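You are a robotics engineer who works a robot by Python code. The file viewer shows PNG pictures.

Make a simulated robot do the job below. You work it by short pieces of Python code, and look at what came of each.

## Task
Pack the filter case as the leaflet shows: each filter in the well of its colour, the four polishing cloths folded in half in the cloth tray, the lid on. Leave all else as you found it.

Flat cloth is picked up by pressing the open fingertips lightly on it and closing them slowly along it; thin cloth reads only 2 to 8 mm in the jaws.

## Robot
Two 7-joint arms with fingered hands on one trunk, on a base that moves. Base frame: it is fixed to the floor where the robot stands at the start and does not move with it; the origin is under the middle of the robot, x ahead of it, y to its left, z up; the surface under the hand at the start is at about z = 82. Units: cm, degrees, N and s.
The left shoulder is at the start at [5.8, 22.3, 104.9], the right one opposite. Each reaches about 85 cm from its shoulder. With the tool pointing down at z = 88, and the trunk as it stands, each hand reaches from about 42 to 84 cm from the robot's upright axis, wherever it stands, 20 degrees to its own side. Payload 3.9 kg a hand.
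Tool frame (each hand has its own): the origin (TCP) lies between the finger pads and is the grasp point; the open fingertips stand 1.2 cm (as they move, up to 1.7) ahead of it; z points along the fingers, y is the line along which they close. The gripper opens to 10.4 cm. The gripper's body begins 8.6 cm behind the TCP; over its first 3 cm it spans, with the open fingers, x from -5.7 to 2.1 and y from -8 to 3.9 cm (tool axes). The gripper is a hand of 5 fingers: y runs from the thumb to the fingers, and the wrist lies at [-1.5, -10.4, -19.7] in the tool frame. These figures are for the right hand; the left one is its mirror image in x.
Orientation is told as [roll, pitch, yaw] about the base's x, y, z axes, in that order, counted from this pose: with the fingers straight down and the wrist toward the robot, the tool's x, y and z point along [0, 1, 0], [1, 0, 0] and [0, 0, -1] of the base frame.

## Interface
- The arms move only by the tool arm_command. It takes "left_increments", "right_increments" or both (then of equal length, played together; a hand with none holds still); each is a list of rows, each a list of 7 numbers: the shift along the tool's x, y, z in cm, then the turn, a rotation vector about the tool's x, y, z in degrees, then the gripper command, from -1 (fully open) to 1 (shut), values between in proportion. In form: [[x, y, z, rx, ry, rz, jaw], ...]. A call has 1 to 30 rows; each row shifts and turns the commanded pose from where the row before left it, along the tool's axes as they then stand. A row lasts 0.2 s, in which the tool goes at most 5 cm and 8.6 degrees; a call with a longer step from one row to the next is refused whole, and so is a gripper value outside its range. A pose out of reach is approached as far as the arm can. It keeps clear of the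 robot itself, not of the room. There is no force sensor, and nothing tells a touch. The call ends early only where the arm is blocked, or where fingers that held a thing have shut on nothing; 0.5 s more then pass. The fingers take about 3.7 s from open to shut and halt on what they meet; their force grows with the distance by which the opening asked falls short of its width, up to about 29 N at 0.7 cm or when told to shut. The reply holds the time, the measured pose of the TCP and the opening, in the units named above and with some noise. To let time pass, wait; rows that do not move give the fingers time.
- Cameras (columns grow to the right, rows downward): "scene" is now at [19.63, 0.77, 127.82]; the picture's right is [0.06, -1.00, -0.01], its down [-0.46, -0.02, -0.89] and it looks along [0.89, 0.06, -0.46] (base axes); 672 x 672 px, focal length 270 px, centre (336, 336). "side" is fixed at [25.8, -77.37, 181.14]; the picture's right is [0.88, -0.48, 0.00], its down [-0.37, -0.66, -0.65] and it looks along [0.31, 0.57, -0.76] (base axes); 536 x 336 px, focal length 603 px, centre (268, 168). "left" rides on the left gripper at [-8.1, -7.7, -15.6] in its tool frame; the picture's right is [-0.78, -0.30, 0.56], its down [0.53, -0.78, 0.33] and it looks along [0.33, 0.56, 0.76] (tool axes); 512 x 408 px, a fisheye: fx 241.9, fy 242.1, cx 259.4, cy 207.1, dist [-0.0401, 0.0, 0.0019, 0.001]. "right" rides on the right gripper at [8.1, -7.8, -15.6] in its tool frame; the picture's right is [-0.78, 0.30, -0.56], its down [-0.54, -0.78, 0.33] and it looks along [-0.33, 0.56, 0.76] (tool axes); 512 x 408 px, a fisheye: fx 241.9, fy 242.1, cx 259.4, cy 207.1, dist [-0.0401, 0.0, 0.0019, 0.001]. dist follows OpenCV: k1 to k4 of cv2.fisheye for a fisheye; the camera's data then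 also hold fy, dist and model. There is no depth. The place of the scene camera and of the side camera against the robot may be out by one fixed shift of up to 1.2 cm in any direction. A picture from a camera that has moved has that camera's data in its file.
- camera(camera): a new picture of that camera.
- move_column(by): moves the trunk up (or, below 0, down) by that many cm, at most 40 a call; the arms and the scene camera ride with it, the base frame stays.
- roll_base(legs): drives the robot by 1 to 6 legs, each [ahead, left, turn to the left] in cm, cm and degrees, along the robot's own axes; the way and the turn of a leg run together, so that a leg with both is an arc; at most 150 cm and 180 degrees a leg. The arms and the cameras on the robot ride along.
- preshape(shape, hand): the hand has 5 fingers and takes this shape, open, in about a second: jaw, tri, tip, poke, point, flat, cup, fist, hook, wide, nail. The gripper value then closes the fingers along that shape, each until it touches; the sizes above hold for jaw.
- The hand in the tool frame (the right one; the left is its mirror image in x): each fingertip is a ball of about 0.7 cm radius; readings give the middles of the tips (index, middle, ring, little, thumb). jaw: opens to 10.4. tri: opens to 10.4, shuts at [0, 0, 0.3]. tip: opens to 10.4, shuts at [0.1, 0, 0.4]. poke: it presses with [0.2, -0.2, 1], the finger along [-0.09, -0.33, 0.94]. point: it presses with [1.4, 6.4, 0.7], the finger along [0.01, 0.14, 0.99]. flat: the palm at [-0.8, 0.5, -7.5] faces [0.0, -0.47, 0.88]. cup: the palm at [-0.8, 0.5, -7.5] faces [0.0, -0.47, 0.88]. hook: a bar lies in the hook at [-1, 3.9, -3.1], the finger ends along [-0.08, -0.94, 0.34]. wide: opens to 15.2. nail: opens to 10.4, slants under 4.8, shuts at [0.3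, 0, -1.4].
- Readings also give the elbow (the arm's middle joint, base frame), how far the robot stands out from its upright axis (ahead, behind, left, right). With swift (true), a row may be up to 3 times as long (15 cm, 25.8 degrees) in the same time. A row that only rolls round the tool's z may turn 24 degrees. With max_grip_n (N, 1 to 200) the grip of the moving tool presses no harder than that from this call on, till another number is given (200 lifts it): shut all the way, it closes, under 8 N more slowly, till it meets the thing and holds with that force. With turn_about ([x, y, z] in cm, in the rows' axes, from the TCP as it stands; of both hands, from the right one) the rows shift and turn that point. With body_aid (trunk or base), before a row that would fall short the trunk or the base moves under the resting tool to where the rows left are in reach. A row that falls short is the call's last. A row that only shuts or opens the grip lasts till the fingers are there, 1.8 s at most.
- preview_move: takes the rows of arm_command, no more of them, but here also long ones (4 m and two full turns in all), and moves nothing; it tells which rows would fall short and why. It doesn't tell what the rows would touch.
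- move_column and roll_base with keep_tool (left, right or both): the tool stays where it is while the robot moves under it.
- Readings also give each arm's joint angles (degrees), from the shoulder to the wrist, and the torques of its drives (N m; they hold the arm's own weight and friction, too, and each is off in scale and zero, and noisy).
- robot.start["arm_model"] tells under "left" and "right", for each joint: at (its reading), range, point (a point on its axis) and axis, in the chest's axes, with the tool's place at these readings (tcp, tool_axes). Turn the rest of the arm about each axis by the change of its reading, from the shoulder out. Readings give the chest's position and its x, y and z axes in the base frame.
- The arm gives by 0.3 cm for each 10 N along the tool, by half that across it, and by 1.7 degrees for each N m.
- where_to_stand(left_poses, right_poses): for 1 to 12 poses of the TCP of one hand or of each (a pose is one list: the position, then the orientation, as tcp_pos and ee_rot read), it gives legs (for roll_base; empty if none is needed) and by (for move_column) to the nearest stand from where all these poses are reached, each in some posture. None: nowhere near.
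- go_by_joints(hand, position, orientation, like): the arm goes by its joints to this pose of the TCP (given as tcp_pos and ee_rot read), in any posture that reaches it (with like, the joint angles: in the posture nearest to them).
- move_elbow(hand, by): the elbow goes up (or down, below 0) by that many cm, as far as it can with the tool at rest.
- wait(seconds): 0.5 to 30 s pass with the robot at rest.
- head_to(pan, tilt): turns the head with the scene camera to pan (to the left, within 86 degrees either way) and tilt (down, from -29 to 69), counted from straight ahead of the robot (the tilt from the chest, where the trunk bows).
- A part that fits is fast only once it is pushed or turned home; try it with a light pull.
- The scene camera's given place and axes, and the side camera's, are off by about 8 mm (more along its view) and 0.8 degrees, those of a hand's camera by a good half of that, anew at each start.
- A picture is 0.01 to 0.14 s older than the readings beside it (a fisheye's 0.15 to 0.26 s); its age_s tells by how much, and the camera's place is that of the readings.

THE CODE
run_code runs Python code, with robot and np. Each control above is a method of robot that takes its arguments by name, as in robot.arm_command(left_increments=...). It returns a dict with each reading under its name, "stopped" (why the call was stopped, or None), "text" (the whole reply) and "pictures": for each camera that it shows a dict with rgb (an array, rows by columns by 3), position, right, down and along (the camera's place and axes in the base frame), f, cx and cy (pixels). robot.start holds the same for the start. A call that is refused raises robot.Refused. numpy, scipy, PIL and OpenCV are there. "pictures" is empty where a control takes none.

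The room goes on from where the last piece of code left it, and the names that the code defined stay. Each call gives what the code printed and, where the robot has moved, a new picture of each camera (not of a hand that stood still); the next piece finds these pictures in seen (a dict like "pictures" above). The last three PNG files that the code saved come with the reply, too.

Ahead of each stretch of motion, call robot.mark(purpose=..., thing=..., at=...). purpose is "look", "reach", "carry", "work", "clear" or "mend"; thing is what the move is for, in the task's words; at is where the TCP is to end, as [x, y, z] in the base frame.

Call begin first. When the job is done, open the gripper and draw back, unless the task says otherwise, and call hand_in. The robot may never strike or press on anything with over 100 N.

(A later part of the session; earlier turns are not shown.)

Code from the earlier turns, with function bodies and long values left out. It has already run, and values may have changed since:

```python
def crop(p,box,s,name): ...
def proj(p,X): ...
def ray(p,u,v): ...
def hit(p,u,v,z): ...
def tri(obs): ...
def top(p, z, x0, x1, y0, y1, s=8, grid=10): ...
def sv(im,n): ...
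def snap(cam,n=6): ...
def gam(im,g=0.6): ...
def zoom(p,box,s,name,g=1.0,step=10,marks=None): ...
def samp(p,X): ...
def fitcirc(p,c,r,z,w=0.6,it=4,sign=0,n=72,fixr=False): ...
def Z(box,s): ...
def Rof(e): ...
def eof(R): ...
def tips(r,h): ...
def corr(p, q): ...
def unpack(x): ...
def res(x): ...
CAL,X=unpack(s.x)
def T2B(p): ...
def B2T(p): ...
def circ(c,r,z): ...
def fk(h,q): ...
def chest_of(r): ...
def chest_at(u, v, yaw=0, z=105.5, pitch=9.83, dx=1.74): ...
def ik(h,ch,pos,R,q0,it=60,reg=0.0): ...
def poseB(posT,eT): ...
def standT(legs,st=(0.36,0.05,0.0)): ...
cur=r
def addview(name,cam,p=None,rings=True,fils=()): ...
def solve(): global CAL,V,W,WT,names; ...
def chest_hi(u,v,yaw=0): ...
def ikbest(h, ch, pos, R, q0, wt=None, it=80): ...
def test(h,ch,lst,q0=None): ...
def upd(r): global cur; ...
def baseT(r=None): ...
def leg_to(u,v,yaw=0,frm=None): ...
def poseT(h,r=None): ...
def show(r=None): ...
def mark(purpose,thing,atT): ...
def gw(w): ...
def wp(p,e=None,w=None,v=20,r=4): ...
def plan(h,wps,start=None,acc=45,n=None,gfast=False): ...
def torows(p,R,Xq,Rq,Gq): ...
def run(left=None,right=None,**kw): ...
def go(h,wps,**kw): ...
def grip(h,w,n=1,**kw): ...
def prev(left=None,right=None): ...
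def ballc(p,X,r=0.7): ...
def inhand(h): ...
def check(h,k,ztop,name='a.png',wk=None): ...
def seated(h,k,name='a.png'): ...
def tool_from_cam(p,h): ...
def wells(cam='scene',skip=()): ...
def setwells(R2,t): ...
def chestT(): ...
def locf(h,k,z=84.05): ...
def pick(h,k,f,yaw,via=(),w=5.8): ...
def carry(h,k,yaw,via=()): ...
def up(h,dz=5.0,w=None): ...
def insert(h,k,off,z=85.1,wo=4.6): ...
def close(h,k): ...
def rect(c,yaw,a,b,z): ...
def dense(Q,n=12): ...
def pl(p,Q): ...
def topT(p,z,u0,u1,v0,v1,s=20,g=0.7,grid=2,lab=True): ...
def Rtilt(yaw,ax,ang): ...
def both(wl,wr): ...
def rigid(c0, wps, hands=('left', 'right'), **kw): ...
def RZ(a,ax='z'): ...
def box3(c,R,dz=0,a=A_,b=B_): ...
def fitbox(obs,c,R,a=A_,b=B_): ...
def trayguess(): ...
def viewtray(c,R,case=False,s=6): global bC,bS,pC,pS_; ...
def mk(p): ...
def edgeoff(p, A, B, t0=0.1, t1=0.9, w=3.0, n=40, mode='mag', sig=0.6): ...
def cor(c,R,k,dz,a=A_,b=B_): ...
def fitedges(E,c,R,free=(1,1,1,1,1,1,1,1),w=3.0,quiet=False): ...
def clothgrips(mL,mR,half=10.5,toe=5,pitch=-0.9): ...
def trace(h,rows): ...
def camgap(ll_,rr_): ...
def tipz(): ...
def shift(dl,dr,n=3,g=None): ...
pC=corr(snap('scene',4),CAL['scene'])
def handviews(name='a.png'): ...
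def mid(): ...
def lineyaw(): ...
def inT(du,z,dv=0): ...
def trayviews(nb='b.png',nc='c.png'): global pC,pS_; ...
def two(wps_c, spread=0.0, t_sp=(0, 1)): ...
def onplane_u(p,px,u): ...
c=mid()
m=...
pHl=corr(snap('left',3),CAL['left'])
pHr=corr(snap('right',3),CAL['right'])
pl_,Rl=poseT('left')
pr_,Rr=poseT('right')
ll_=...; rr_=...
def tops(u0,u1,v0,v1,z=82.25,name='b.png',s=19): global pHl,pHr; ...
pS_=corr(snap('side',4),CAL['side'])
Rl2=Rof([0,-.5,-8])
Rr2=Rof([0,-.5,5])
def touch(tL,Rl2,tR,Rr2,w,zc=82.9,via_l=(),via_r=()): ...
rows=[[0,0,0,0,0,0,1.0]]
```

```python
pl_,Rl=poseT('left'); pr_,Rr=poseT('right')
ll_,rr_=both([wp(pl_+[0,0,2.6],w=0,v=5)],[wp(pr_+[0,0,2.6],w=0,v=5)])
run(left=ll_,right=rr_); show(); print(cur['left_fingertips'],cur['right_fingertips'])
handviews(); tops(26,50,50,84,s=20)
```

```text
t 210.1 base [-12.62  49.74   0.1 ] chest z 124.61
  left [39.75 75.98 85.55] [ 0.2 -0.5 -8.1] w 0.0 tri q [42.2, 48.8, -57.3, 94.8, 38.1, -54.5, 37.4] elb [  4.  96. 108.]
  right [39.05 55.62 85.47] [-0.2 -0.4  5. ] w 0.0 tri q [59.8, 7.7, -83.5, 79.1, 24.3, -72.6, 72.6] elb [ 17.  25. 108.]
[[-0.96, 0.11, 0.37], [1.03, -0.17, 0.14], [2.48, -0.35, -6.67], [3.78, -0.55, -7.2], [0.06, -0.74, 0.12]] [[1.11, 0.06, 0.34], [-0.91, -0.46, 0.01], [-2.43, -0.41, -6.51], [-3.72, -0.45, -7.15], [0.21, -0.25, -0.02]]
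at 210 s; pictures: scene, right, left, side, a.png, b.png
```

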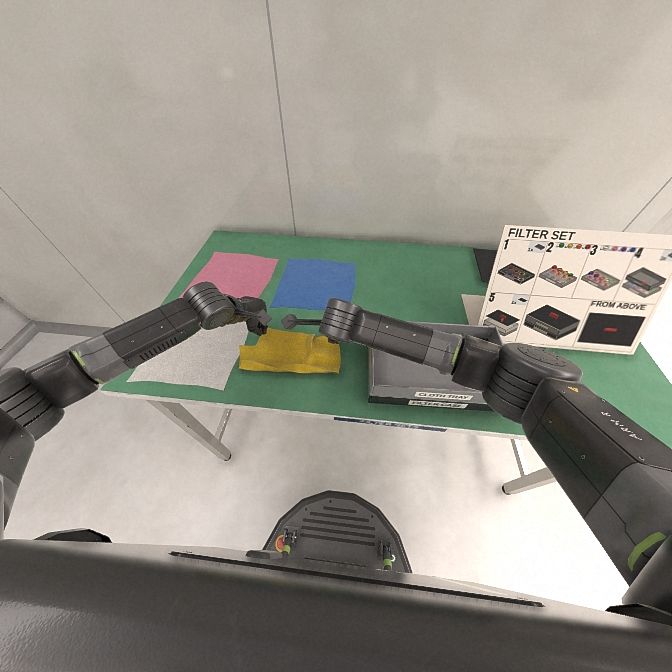

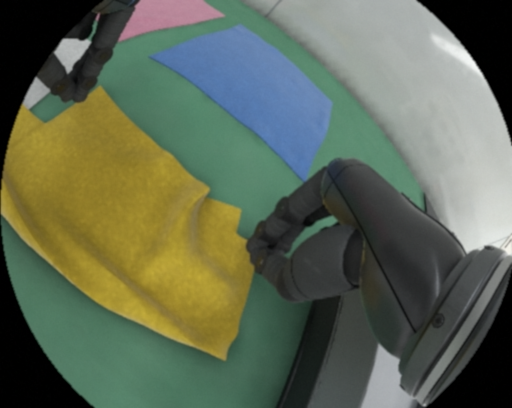

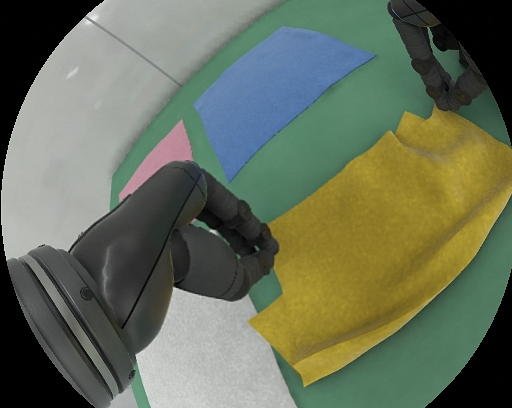

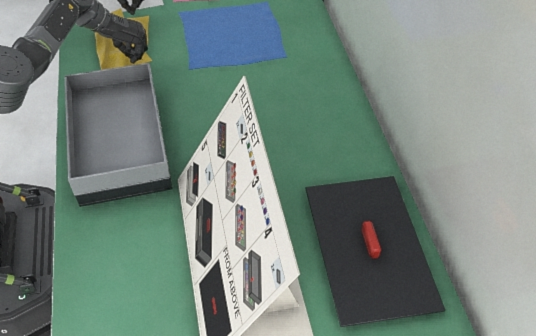

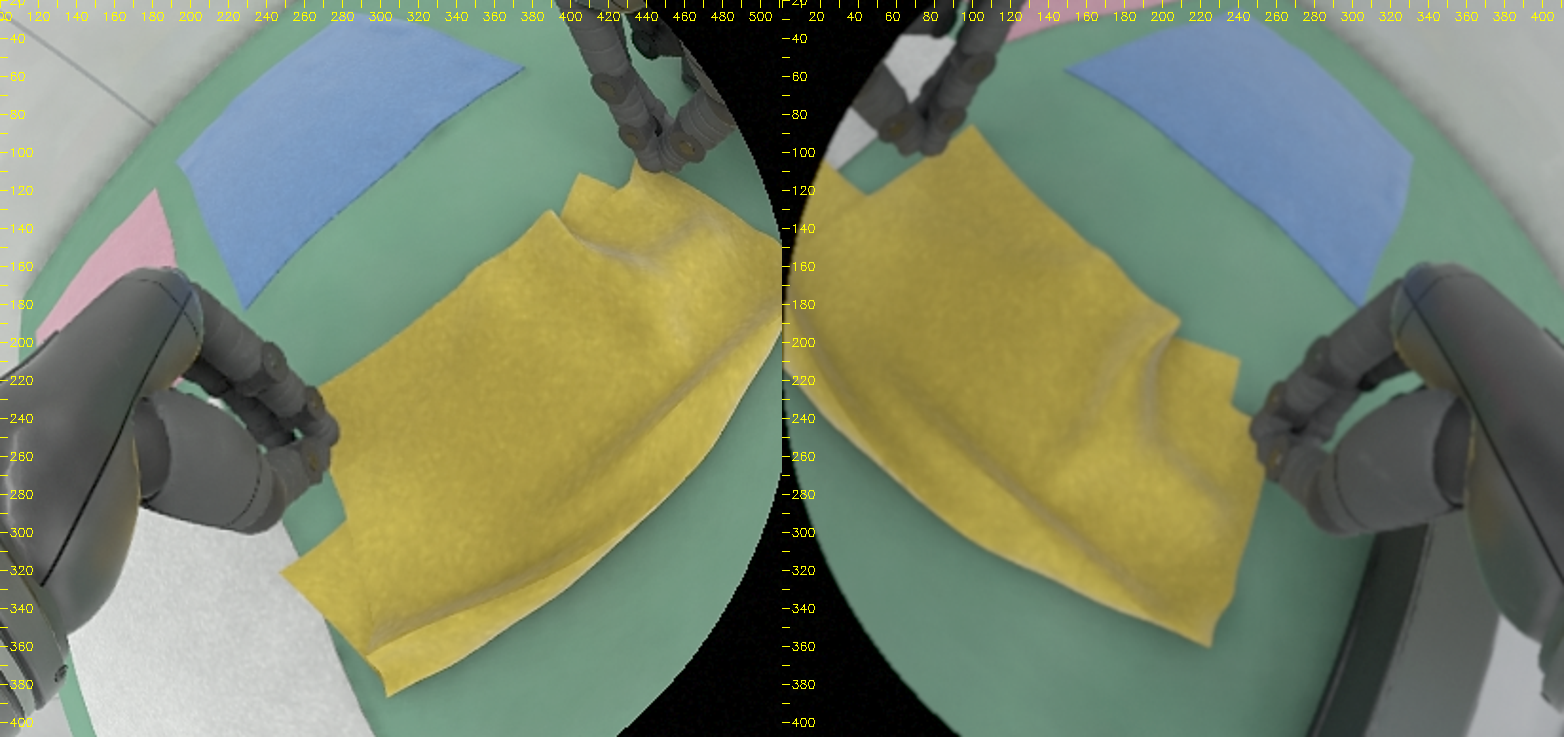

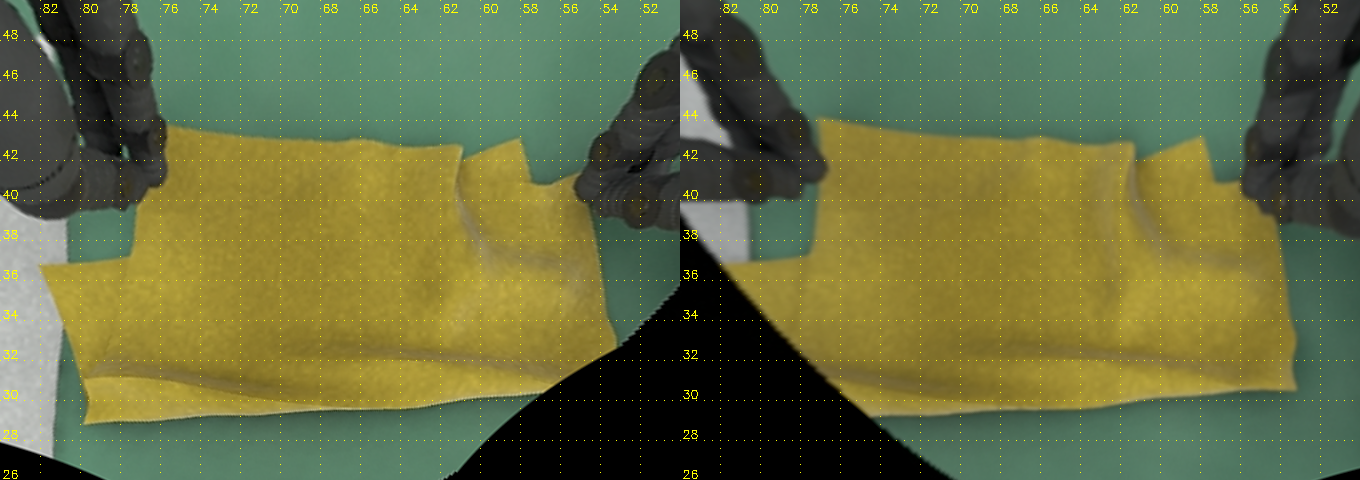

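```python
Rl2=Rof([0,1.8,-6]); Rr2=Rof([0,.8,6])
tL=[38.6,75.7]; tR=[36.6,56.0]
run(left=[[0,0,0,0,0,0,gw(7.0)]],right=[[0,0,0,0,0,0,gw(5.4)]])
ll_,rr_=both([wp([*tL,84.6],Rl2,v=5,r=.5),wp([*tL,82.95],v=4)],[wp([*tR,84.6],Rr2,v=5,r=.5),wp([*tR,82.9],v=4)])
print(camgap(ll_,rr_))
run(left=ll_,right=rr_); show(); tipz()
handviews('c.png')
def pinch(dl,dr,n=11,extra=3):
    m=shift([dl,0,0],[dr,0,0],n=n,g=1.0)
    for h in m: m[h]=m[h]+[[0,0,0,0,0,0,1.0]]
    run(**m); show(); tipz()
pinch(-1.5,-1.2)
handviews(); tops(26,50,50,84,s=20)
```

```text
[5.3 5.1 5.1 5.2 5.2 5.2]
t 213.0 base [-12.62  49.74   0.1 ] chest z 124.62
  left [38.68 75.71 83.28] [ 0.1  1.2 -5.9] w 6.79 tri q [40.2, 47.4, -57.6, 93.5, 35.7, -55.1, 40.2] elb [  4.  95. 107.]
  right [36.62 56.06 83.34] [0.3 0.2 6.1] w 5.38 tri q [56.6, 8.1, -84.4, 81.0, 21.9, -72.1, 73.9] elb [ 16.  25. 107.]
   left tips [[42.73, 74.37, 82.76], [42.84, 76.21, 82.91], [34.4, 76.15, 83.06]] tq [10.33, 5.91, 4.26, 1.66, 0.06, 0.44, 0.12]
   right tips [[39.87, 57.3, 82.94], [40.07, 55.58, 82.93], [33.15, 55.75, 83.11]] tq [11.52, -3.18, 3.31, 1.81, 0.1, 0.01, -0.1]
t 216.0 base [-12.61  49.74   0.1 ] chest z 124.61
  left [37.26 75.69 83.35] [ 0.   1.2 -6. ] w 2.34 tri q [38.5, 49.2, -57.2, 97.1, 34.6, -55.6, 42.0] elb [  3.  96. 108.]
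  right [35.6  55.99 83.22] [0.2 0.2 6.1] w 1.64 tri q [55.9, 8.8, -84.6, 83.5, 20.8, -73.6, 75.0] elb [ 16.  25. 106.]
   left tips [[40.64, 74.51, 82.82], [39.04, 76.41, 82.95], [35.95, 75.85, 83.18]] tq [9.57, 6.7, 3.5, 1.0, 0.18, 0.11, -0.02]
   right tips [[37.29, 56.98, 83.03], [35.77, 55.09, 83.02], [35.14, 56.36, 83.43]] tq [10.68, -3.76, 3.04, 2.54, 0.58, -0.06, -0.16]
at 217 s; pictures: scene, right, left, side, c.png, a.png, b.png
```

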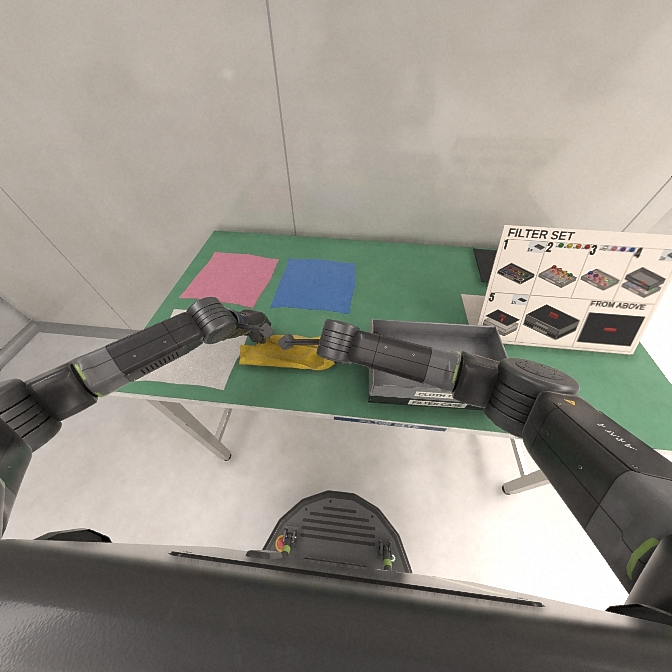

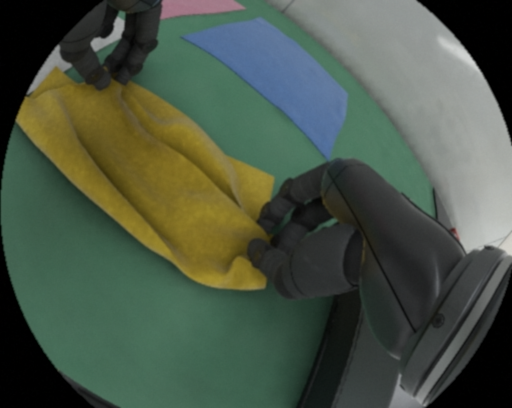

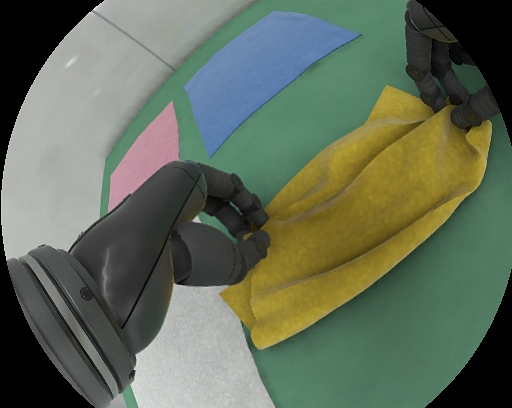

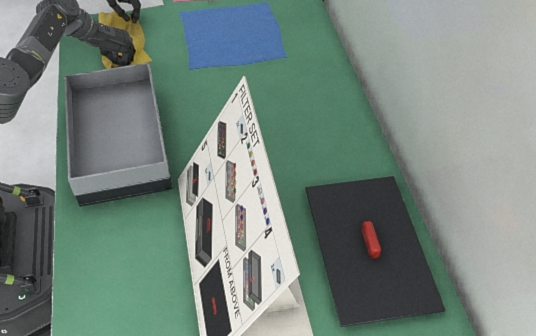

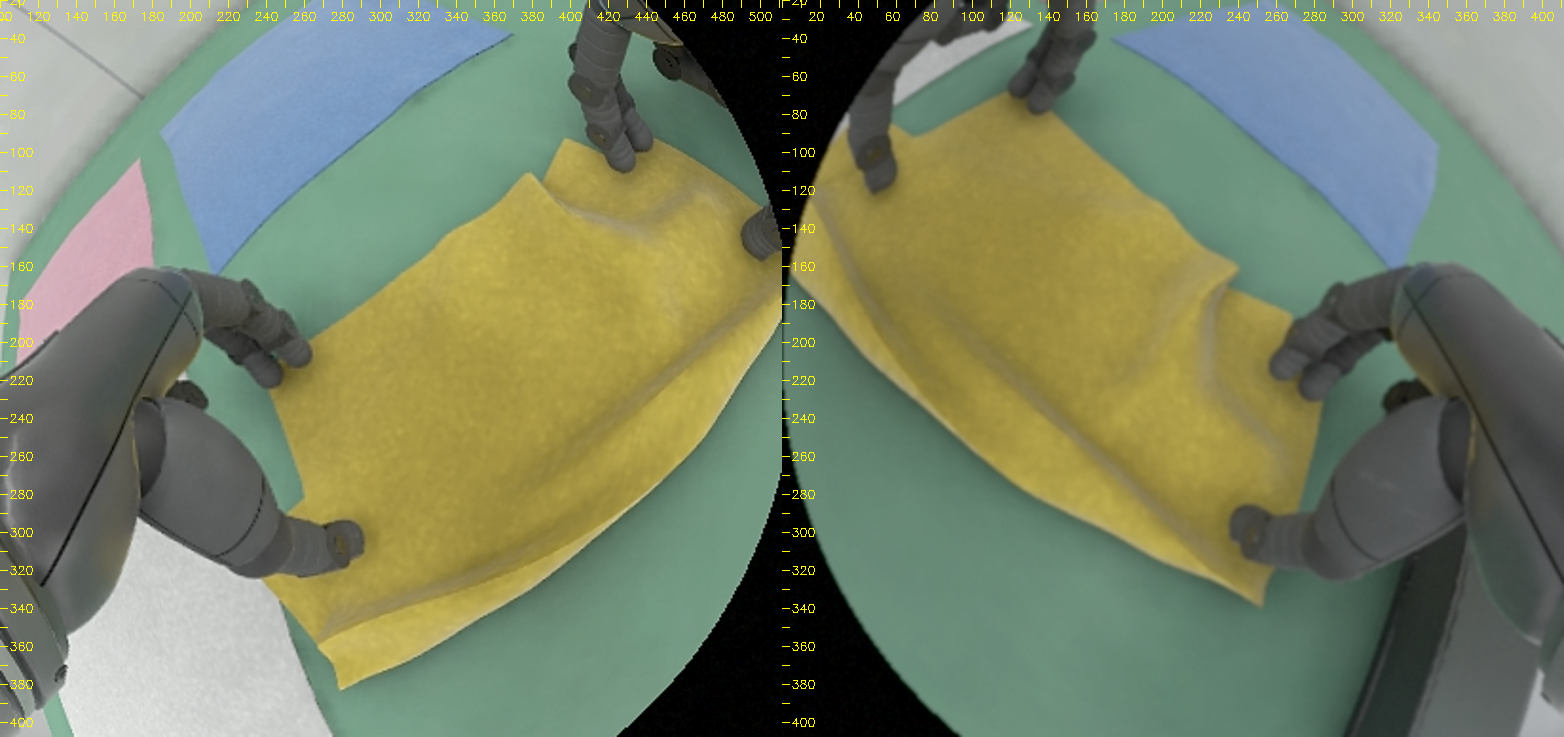

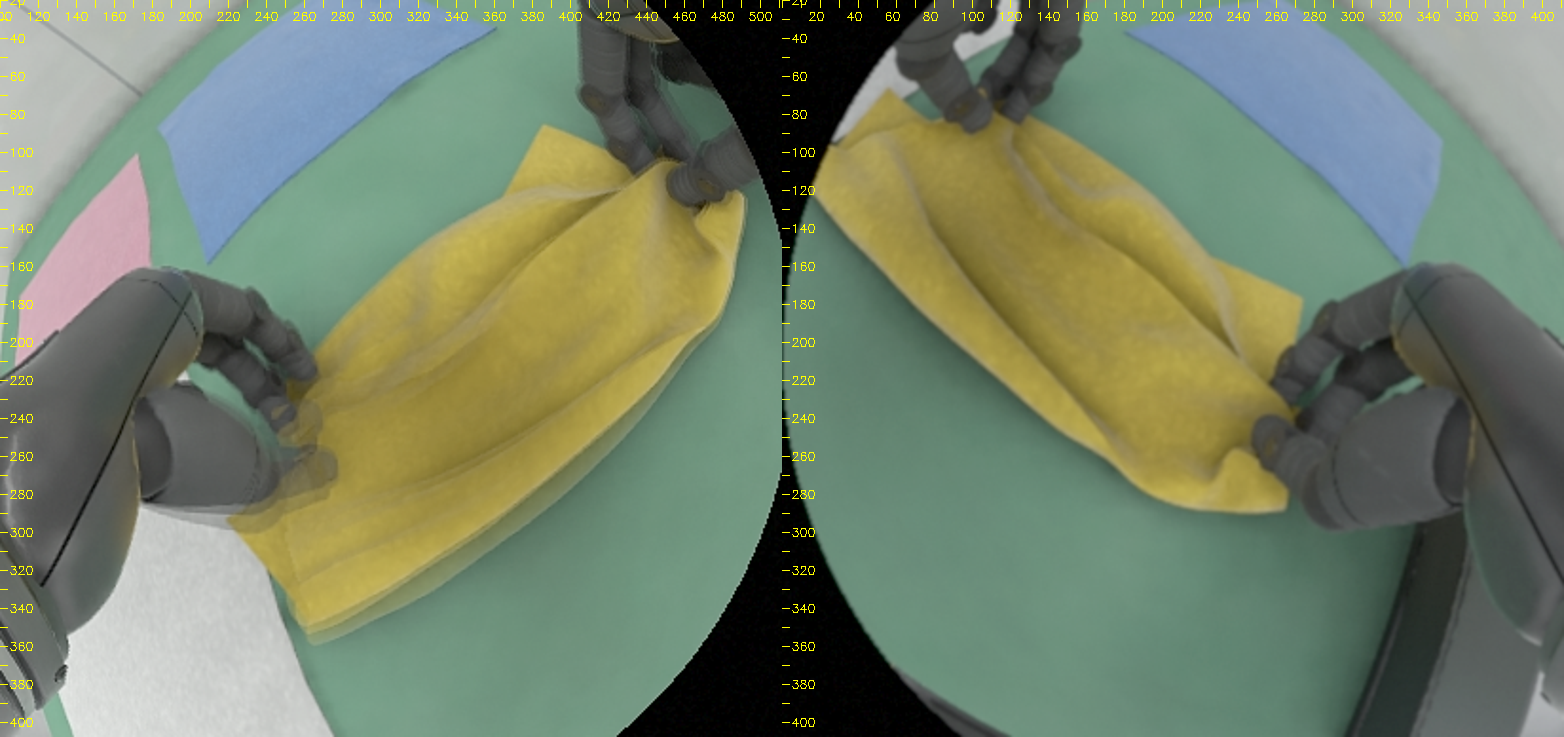

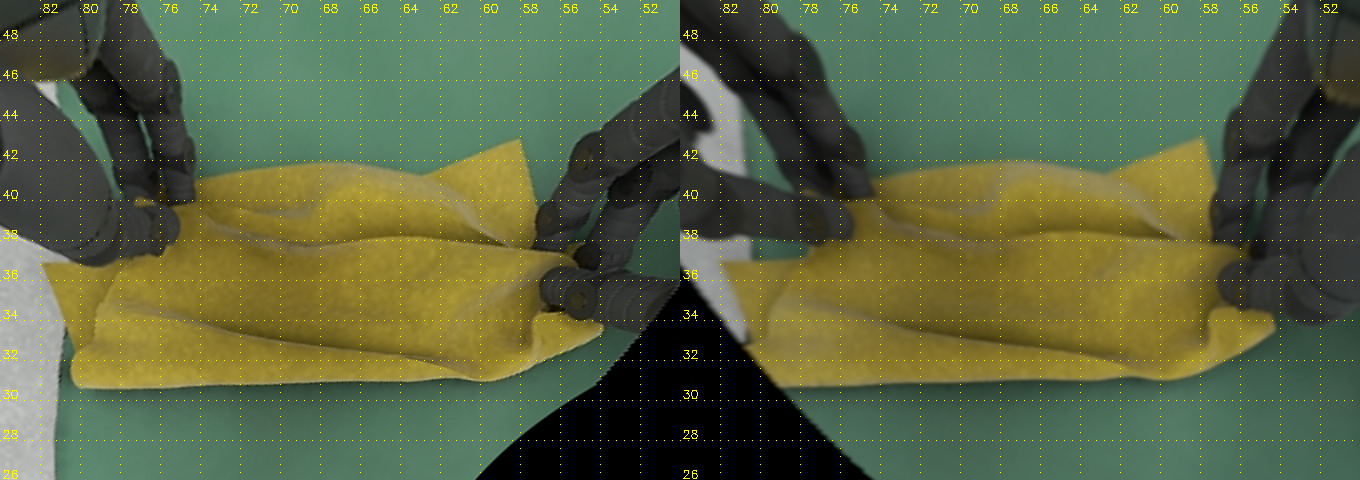

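```python
import inspect
handviews('a.png')
pS_=corr(snap('side',4),CAL['side']); pC=corr(snap('scene',4),CAL['scene'])
sv(topT(pC,82.25,18,60,44,92,s=20,g=.9,grid=2),'b.png')
zoom(pS_,(0,0,268,220),4,'c.png',0.8)
for h in ['left','right']:
    p=snap(h,3); t,R=tool_from_cam(p,h); print(h,t.round(2),eof(R).round(1))
```

```text
left [37.13 75.71 83.27] [ 0.   1.3 -6. ]
right [35.42 56.09 83.24] [0.3 0.4 6.1]
at 217 s; pictures: a.png, b.png, c.png
```

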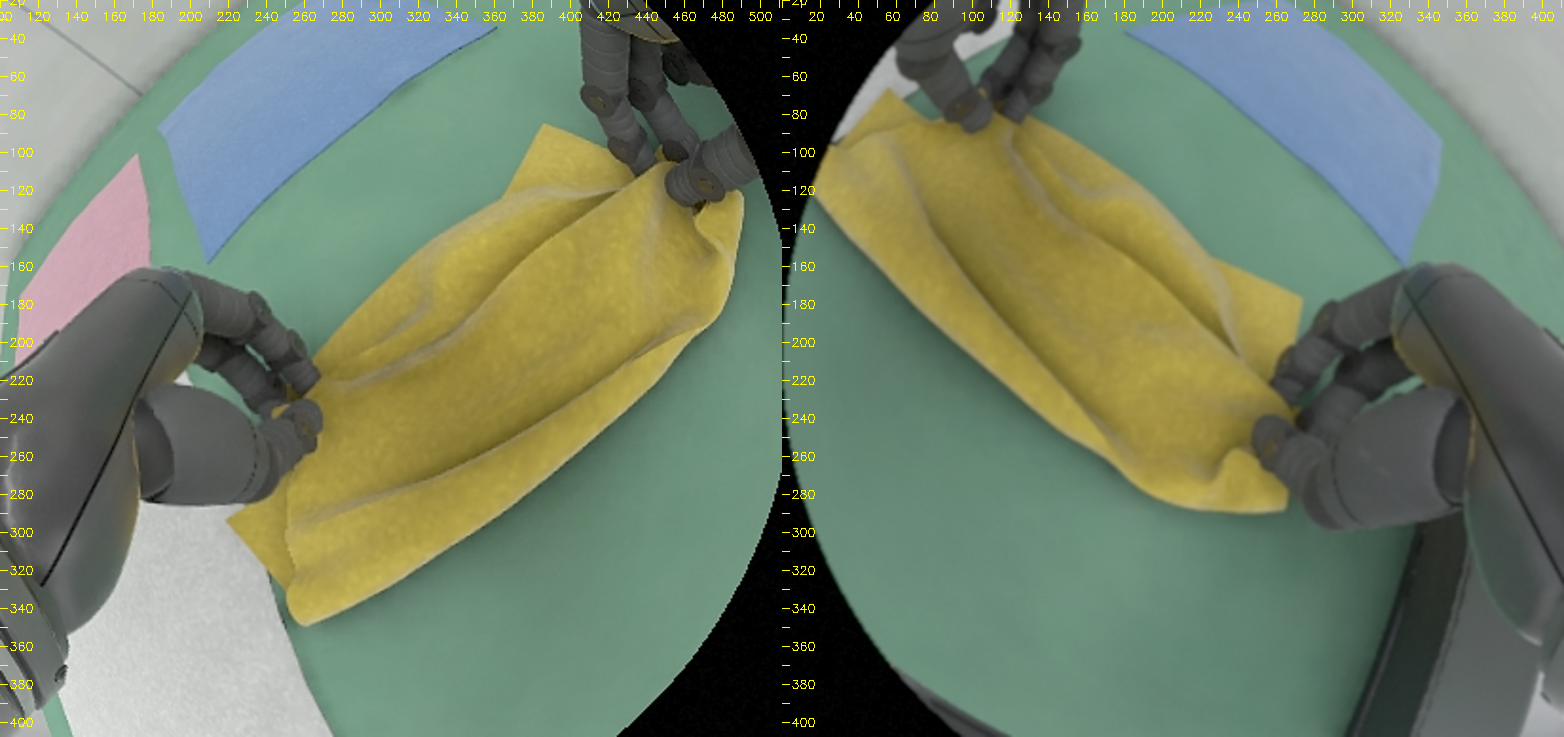

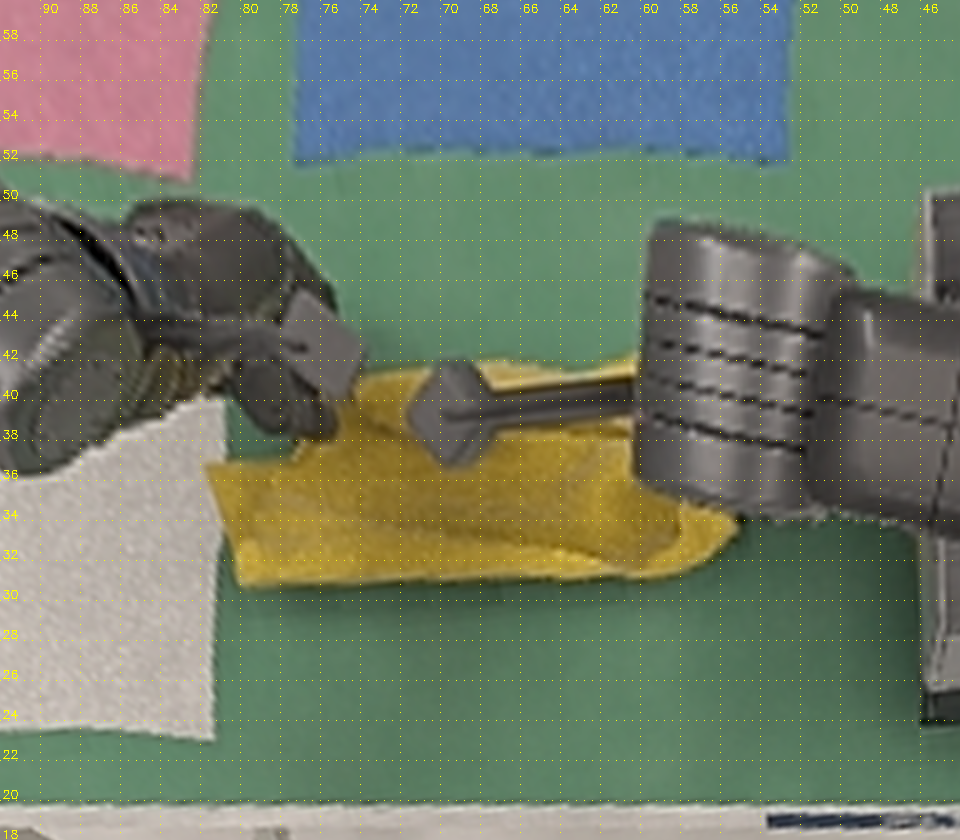

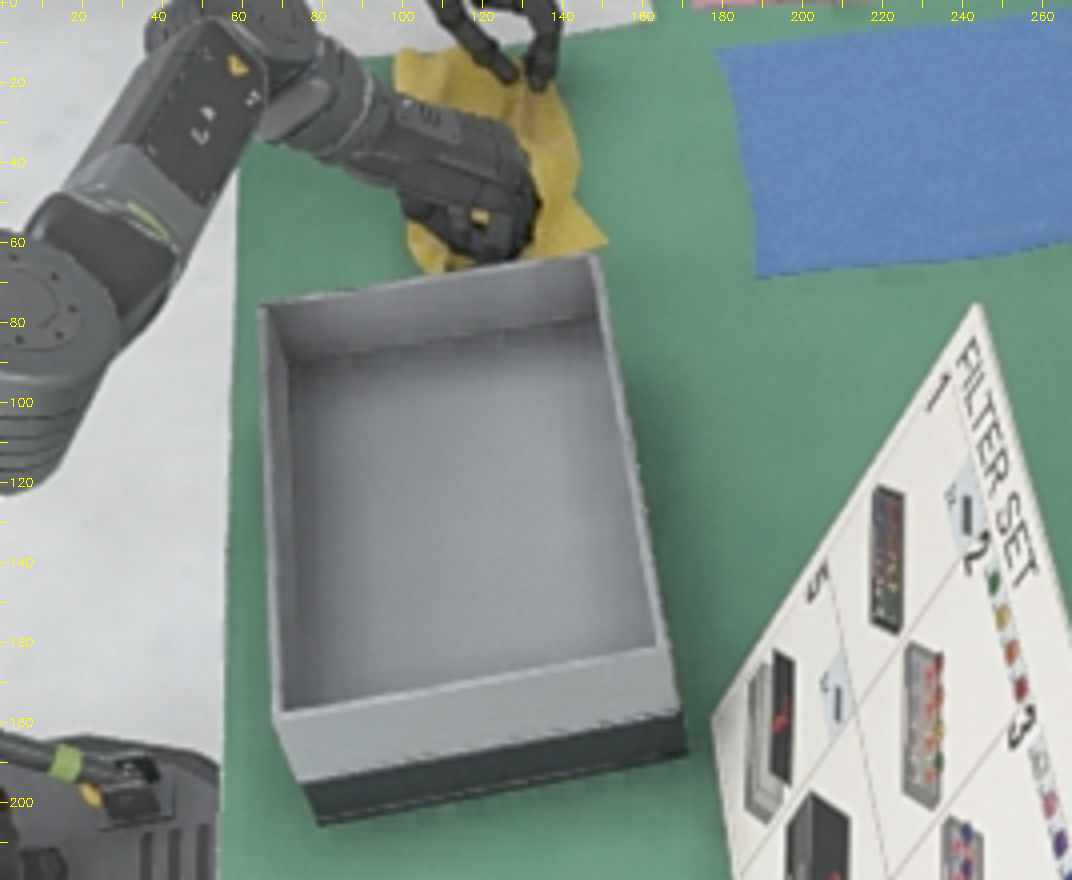

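```python
mark('carry','yellow polishing cloth',[36,66,90])
m=shift([0,0,1.2],[0,0,1.2],n=2,g=1.0); m2=shift([-0.5,0,6],[0,0,6],n=4,g=1.0)
run(left=m['left']+m2['left'],right=m['right']+m2['right']); show(); tipz()
handviews('a.png')
pS_=corr(snap('side',4),CAL['side']); pC=corr(snap('scene',4),CAL['scene'])
uv=proj(pC,T2B([35,66,85])).astype(int); zoom(pC,(uv[0]-130,uv[1]-100,uv[0]+130,uv[1]+80),4.5,'b.png',0.8)
zoom(pS_,(40,0,200,110),6,'c.png',0.8)
```

```text
t 219.0 base [-12.62  49.74   0.1 ] chest z 124.58
  left [36.57 75.74 90.23] [-0.   1.8 -6. ] w 0.72 tri q [43.0, 52.9, -54.2, 105.6, 40.7, -64.9, 41.7] elb [  3.  97. 110.]
  right [35.4  56.03 90.16] [0.2 0.7 6.2] w 0.69 tri q [61.3, 9.9, -80.9, 91.1, 26.9, -82.2, 73.3] elb [ 17.  24. 109.]
   left tips [[39.02, 74.73, 89.87], [36.87, 76.72, 90.35], [37.9, 75.11, 90.43]] tq [12.85, 6.7, 6.21, 1.31, -0.37, 0.69, 0.08]
   right tips [[37.0, 57.03, 89.92], [34.76, 54.86, 90.18], [35.44, 56.66, 90.37]] tq [15.24, -3.11, 6.25, 2.82, -0.5, 0.14, -0.11]
at 219 s; pictures: scene, right, left, side, a.png, b.png, c.png
```

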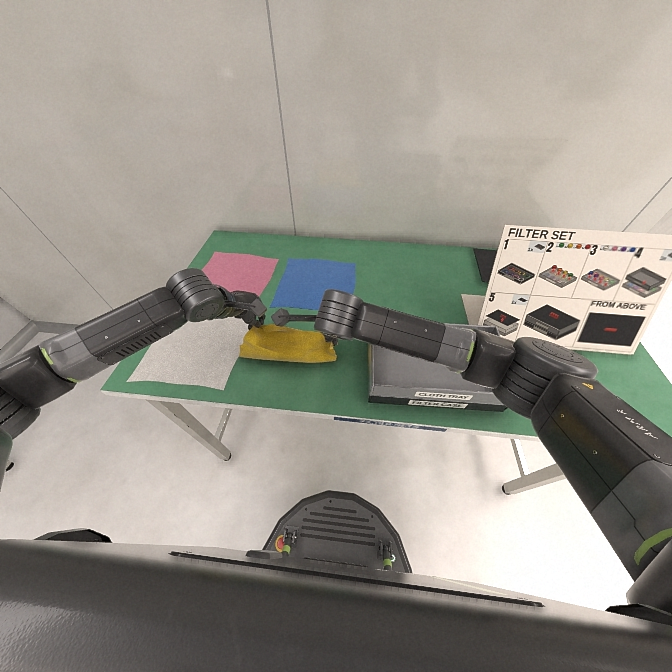

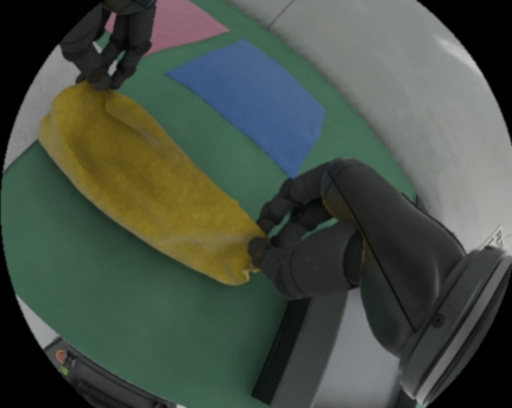

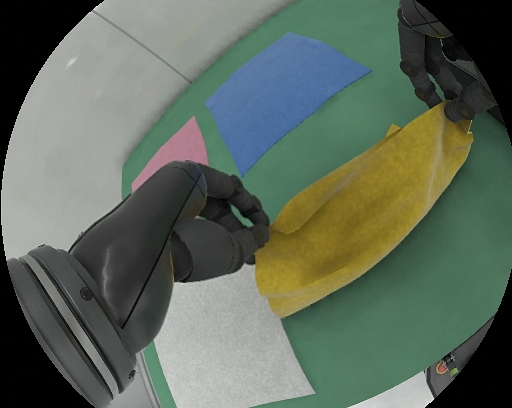

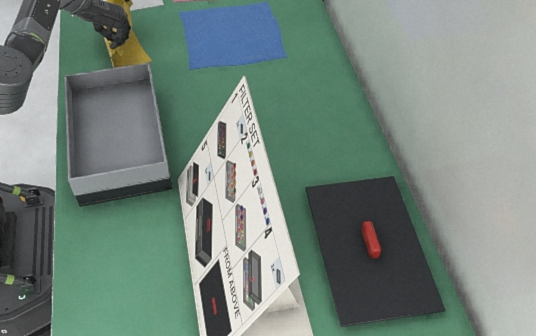

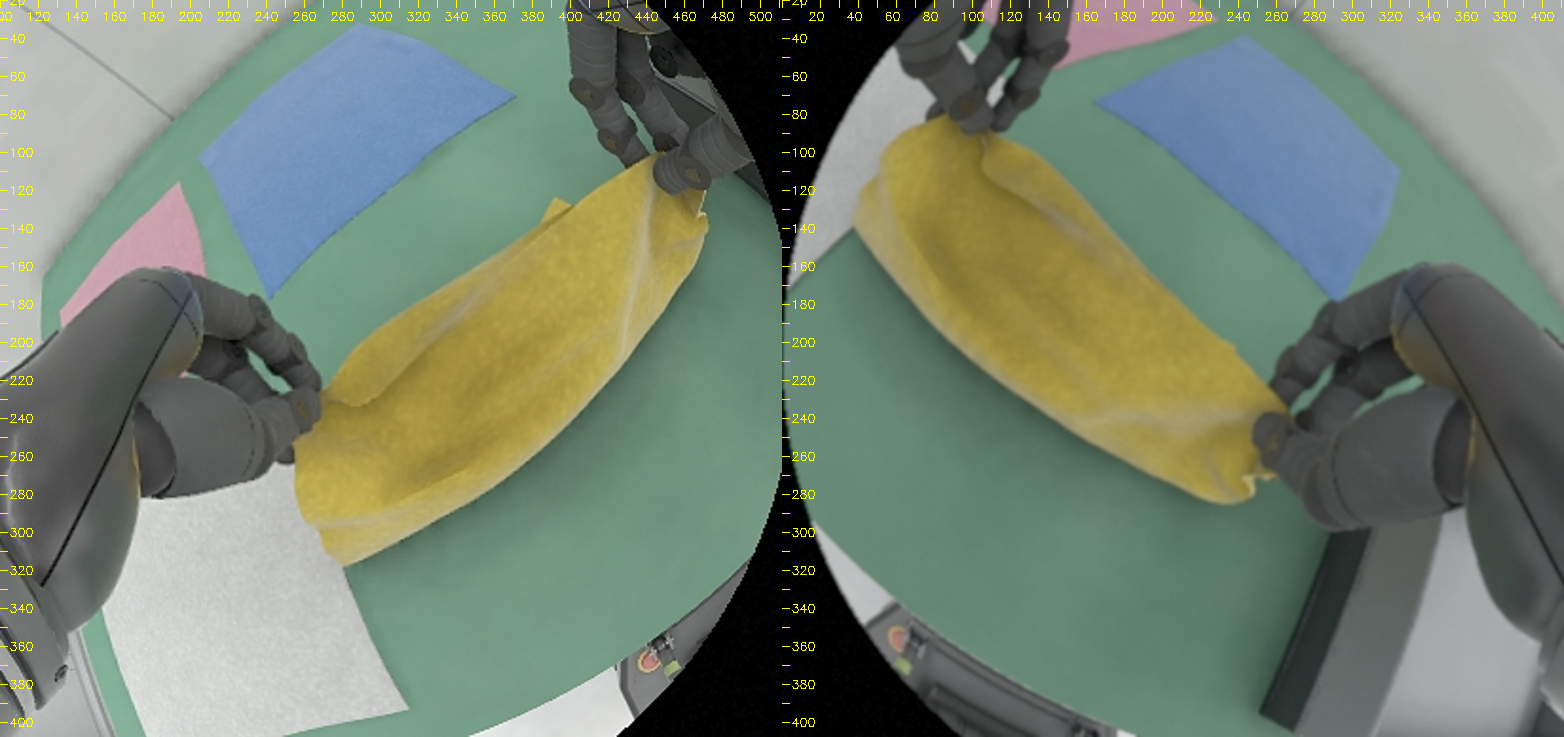

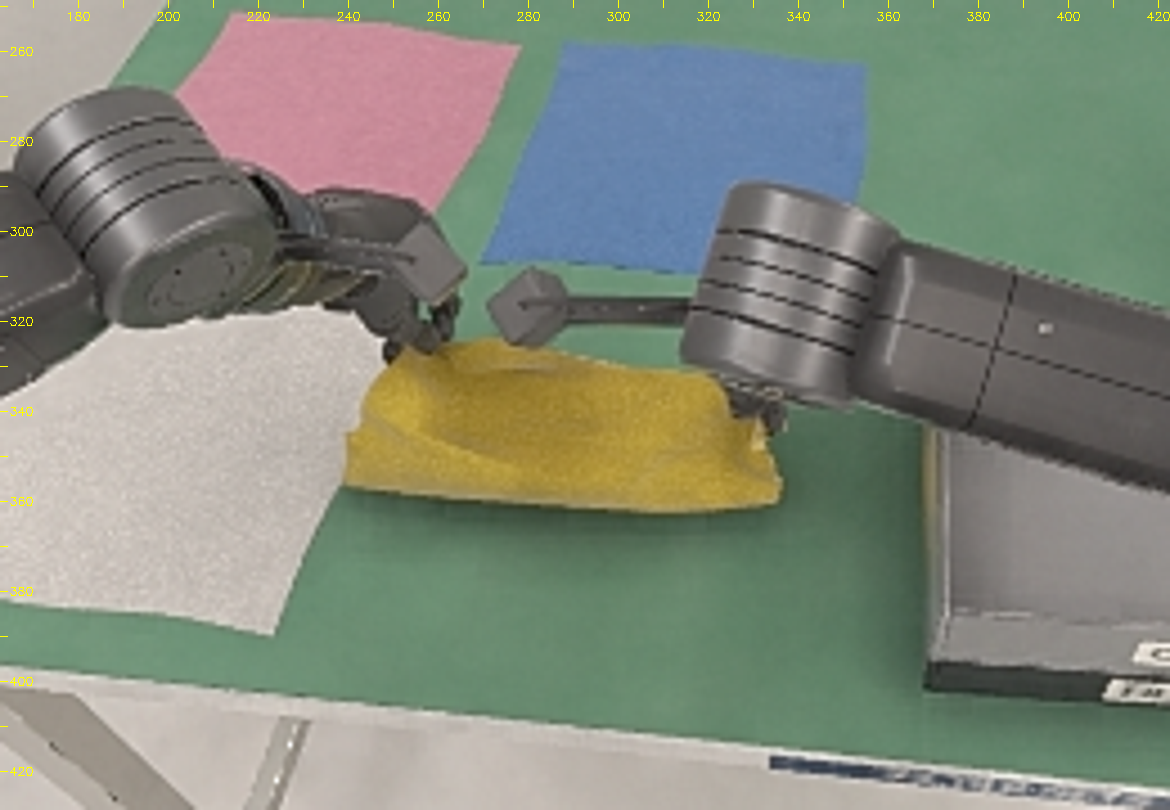

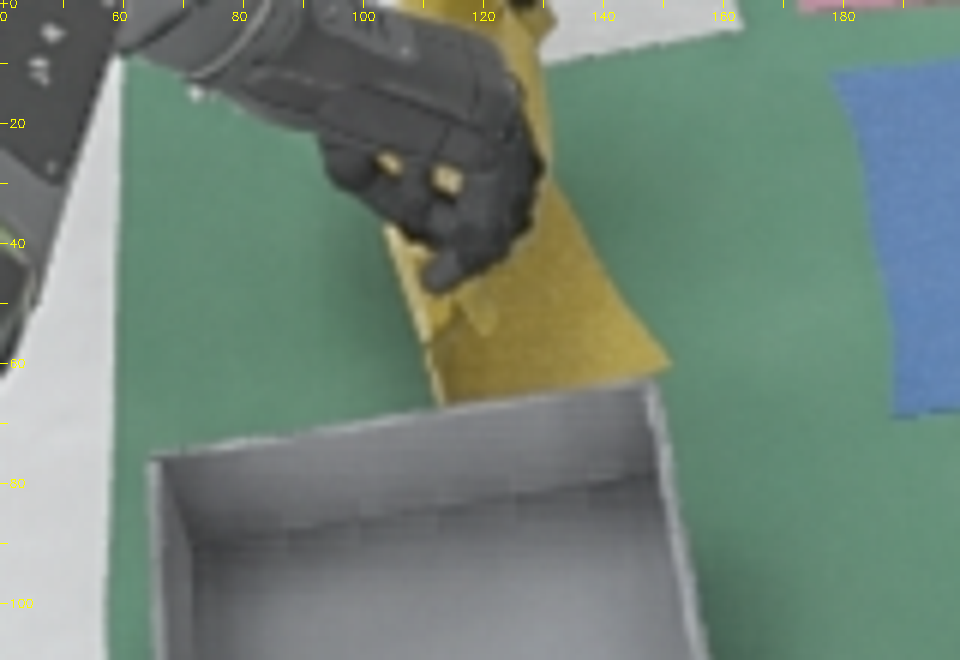

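```python
m0=mid(); print(m0,lineyaw())
m=two([wp([35,65,100],v=14,r=4),wp([35,61,114],Rof([0,0,0])@Rof([0,0,0]).T,v=14)],spread=1.8,t_sp=(0.1,0.7))
print(len(m['left']),camgap(m['left'],m['right']))
prev(m['left'],m['right'])
print(robot.start['arm_model']['right'] if False else [ (j['range']) for j in robot.start['arm_model']['right']['joints']] if 'joints' in robot.start['arm_model']['right'] else robot.start['arm_model']['right'].keys())
```

```text
[35.98635586 65.88756933 90.195     ] -3.383738951176492
11 [5.  5.2 5.5 5.7 6.  6.3 6.5 6.7 6.7 6.7 6.7]
every row is in reach
left fingertips at the last pose, as now bent (base frame): [[57.3, 56.3, 113.6], [55.7, 58.8, 114.0], [56.0, 60.4, 120.6], [56.3, 61.6, 121.0], [56.4, 57.0, 114.2]]
right fingertips at the last pose, as now bent (base frame): [[49.5, 38.3, 113.7], [46.7, 37.1, 114.0], [46.8, 35.6, 120.6], [46.4, 34.4, 121.1], [47.9, 38.5, 114.1]]
dict_keys(['at', 'range', 'point', 'axis', 'slides', 'tcp', 'tool_axes'])
at 219 s; pictures: scene, side
```

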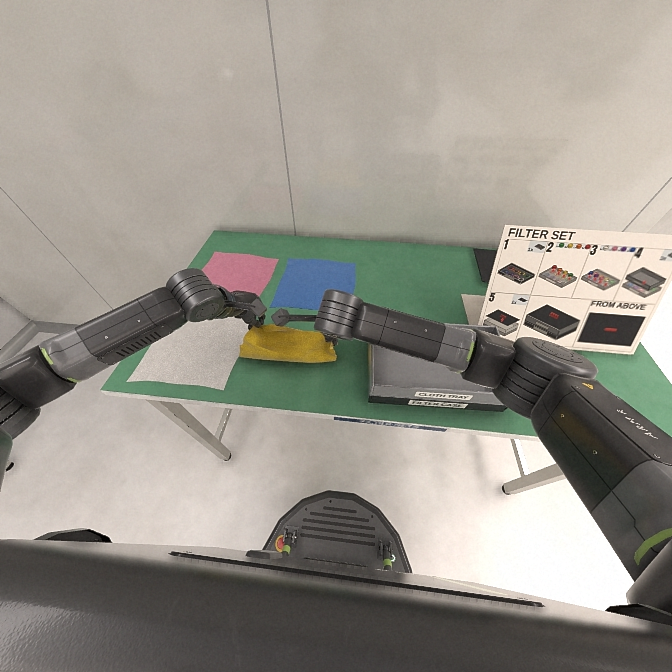

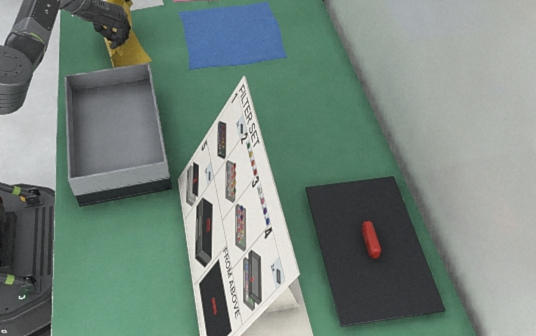

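```python
mark('carry','yellow polishing cloth',[35,62,114])
m=two([wp([35,65.5,100],v=14,r=4),wp([35,62,114],RZ(2.5),v=14)],spread=1.8,t_sp=(0.1,0.7))
run(**m); show(); print(mid(),lineyaw())
handviews('a.png')
pS_=corr(snap('side',4),CAL['side']); pC=corr(snap('scene',4),CAL['scene'])
uv=proj(pC,T2B([35,62,102])).astype(int); zoom(pC,(uv[0]-130,uv[1]-110,uv[0]+130,uv[1]+110),4.5,'b.png',0.8)
zoom(pS_,(20,0,200,110),6,'c.png',0.8)
```

```text
t 222.2 base [-12.62  49.74   0.1 ] chest z 124.57
  left [ 35.17  72.65 114.11] [-0.3  1.5 -3.9] w 0.59 tri q [71.3, 48.7, -46.4, 113.2, 60.5, -98.0, 45.4] elb [ 10.  96. 118.]
  right [ 34.7   51.46 114.03] [0.1 0.6 8.5] w 0.67 tri q [82.3, 14.7, -63.4, 102.7, 50.8, -103.0, 64.8] elb [ 21.  21. 121.]
[ 34.93742396  62.05605959 114.07      ] -1.2611166149919686
at 223 s; pictures: scene, right, left, side, a.png, b.png, c.png
```

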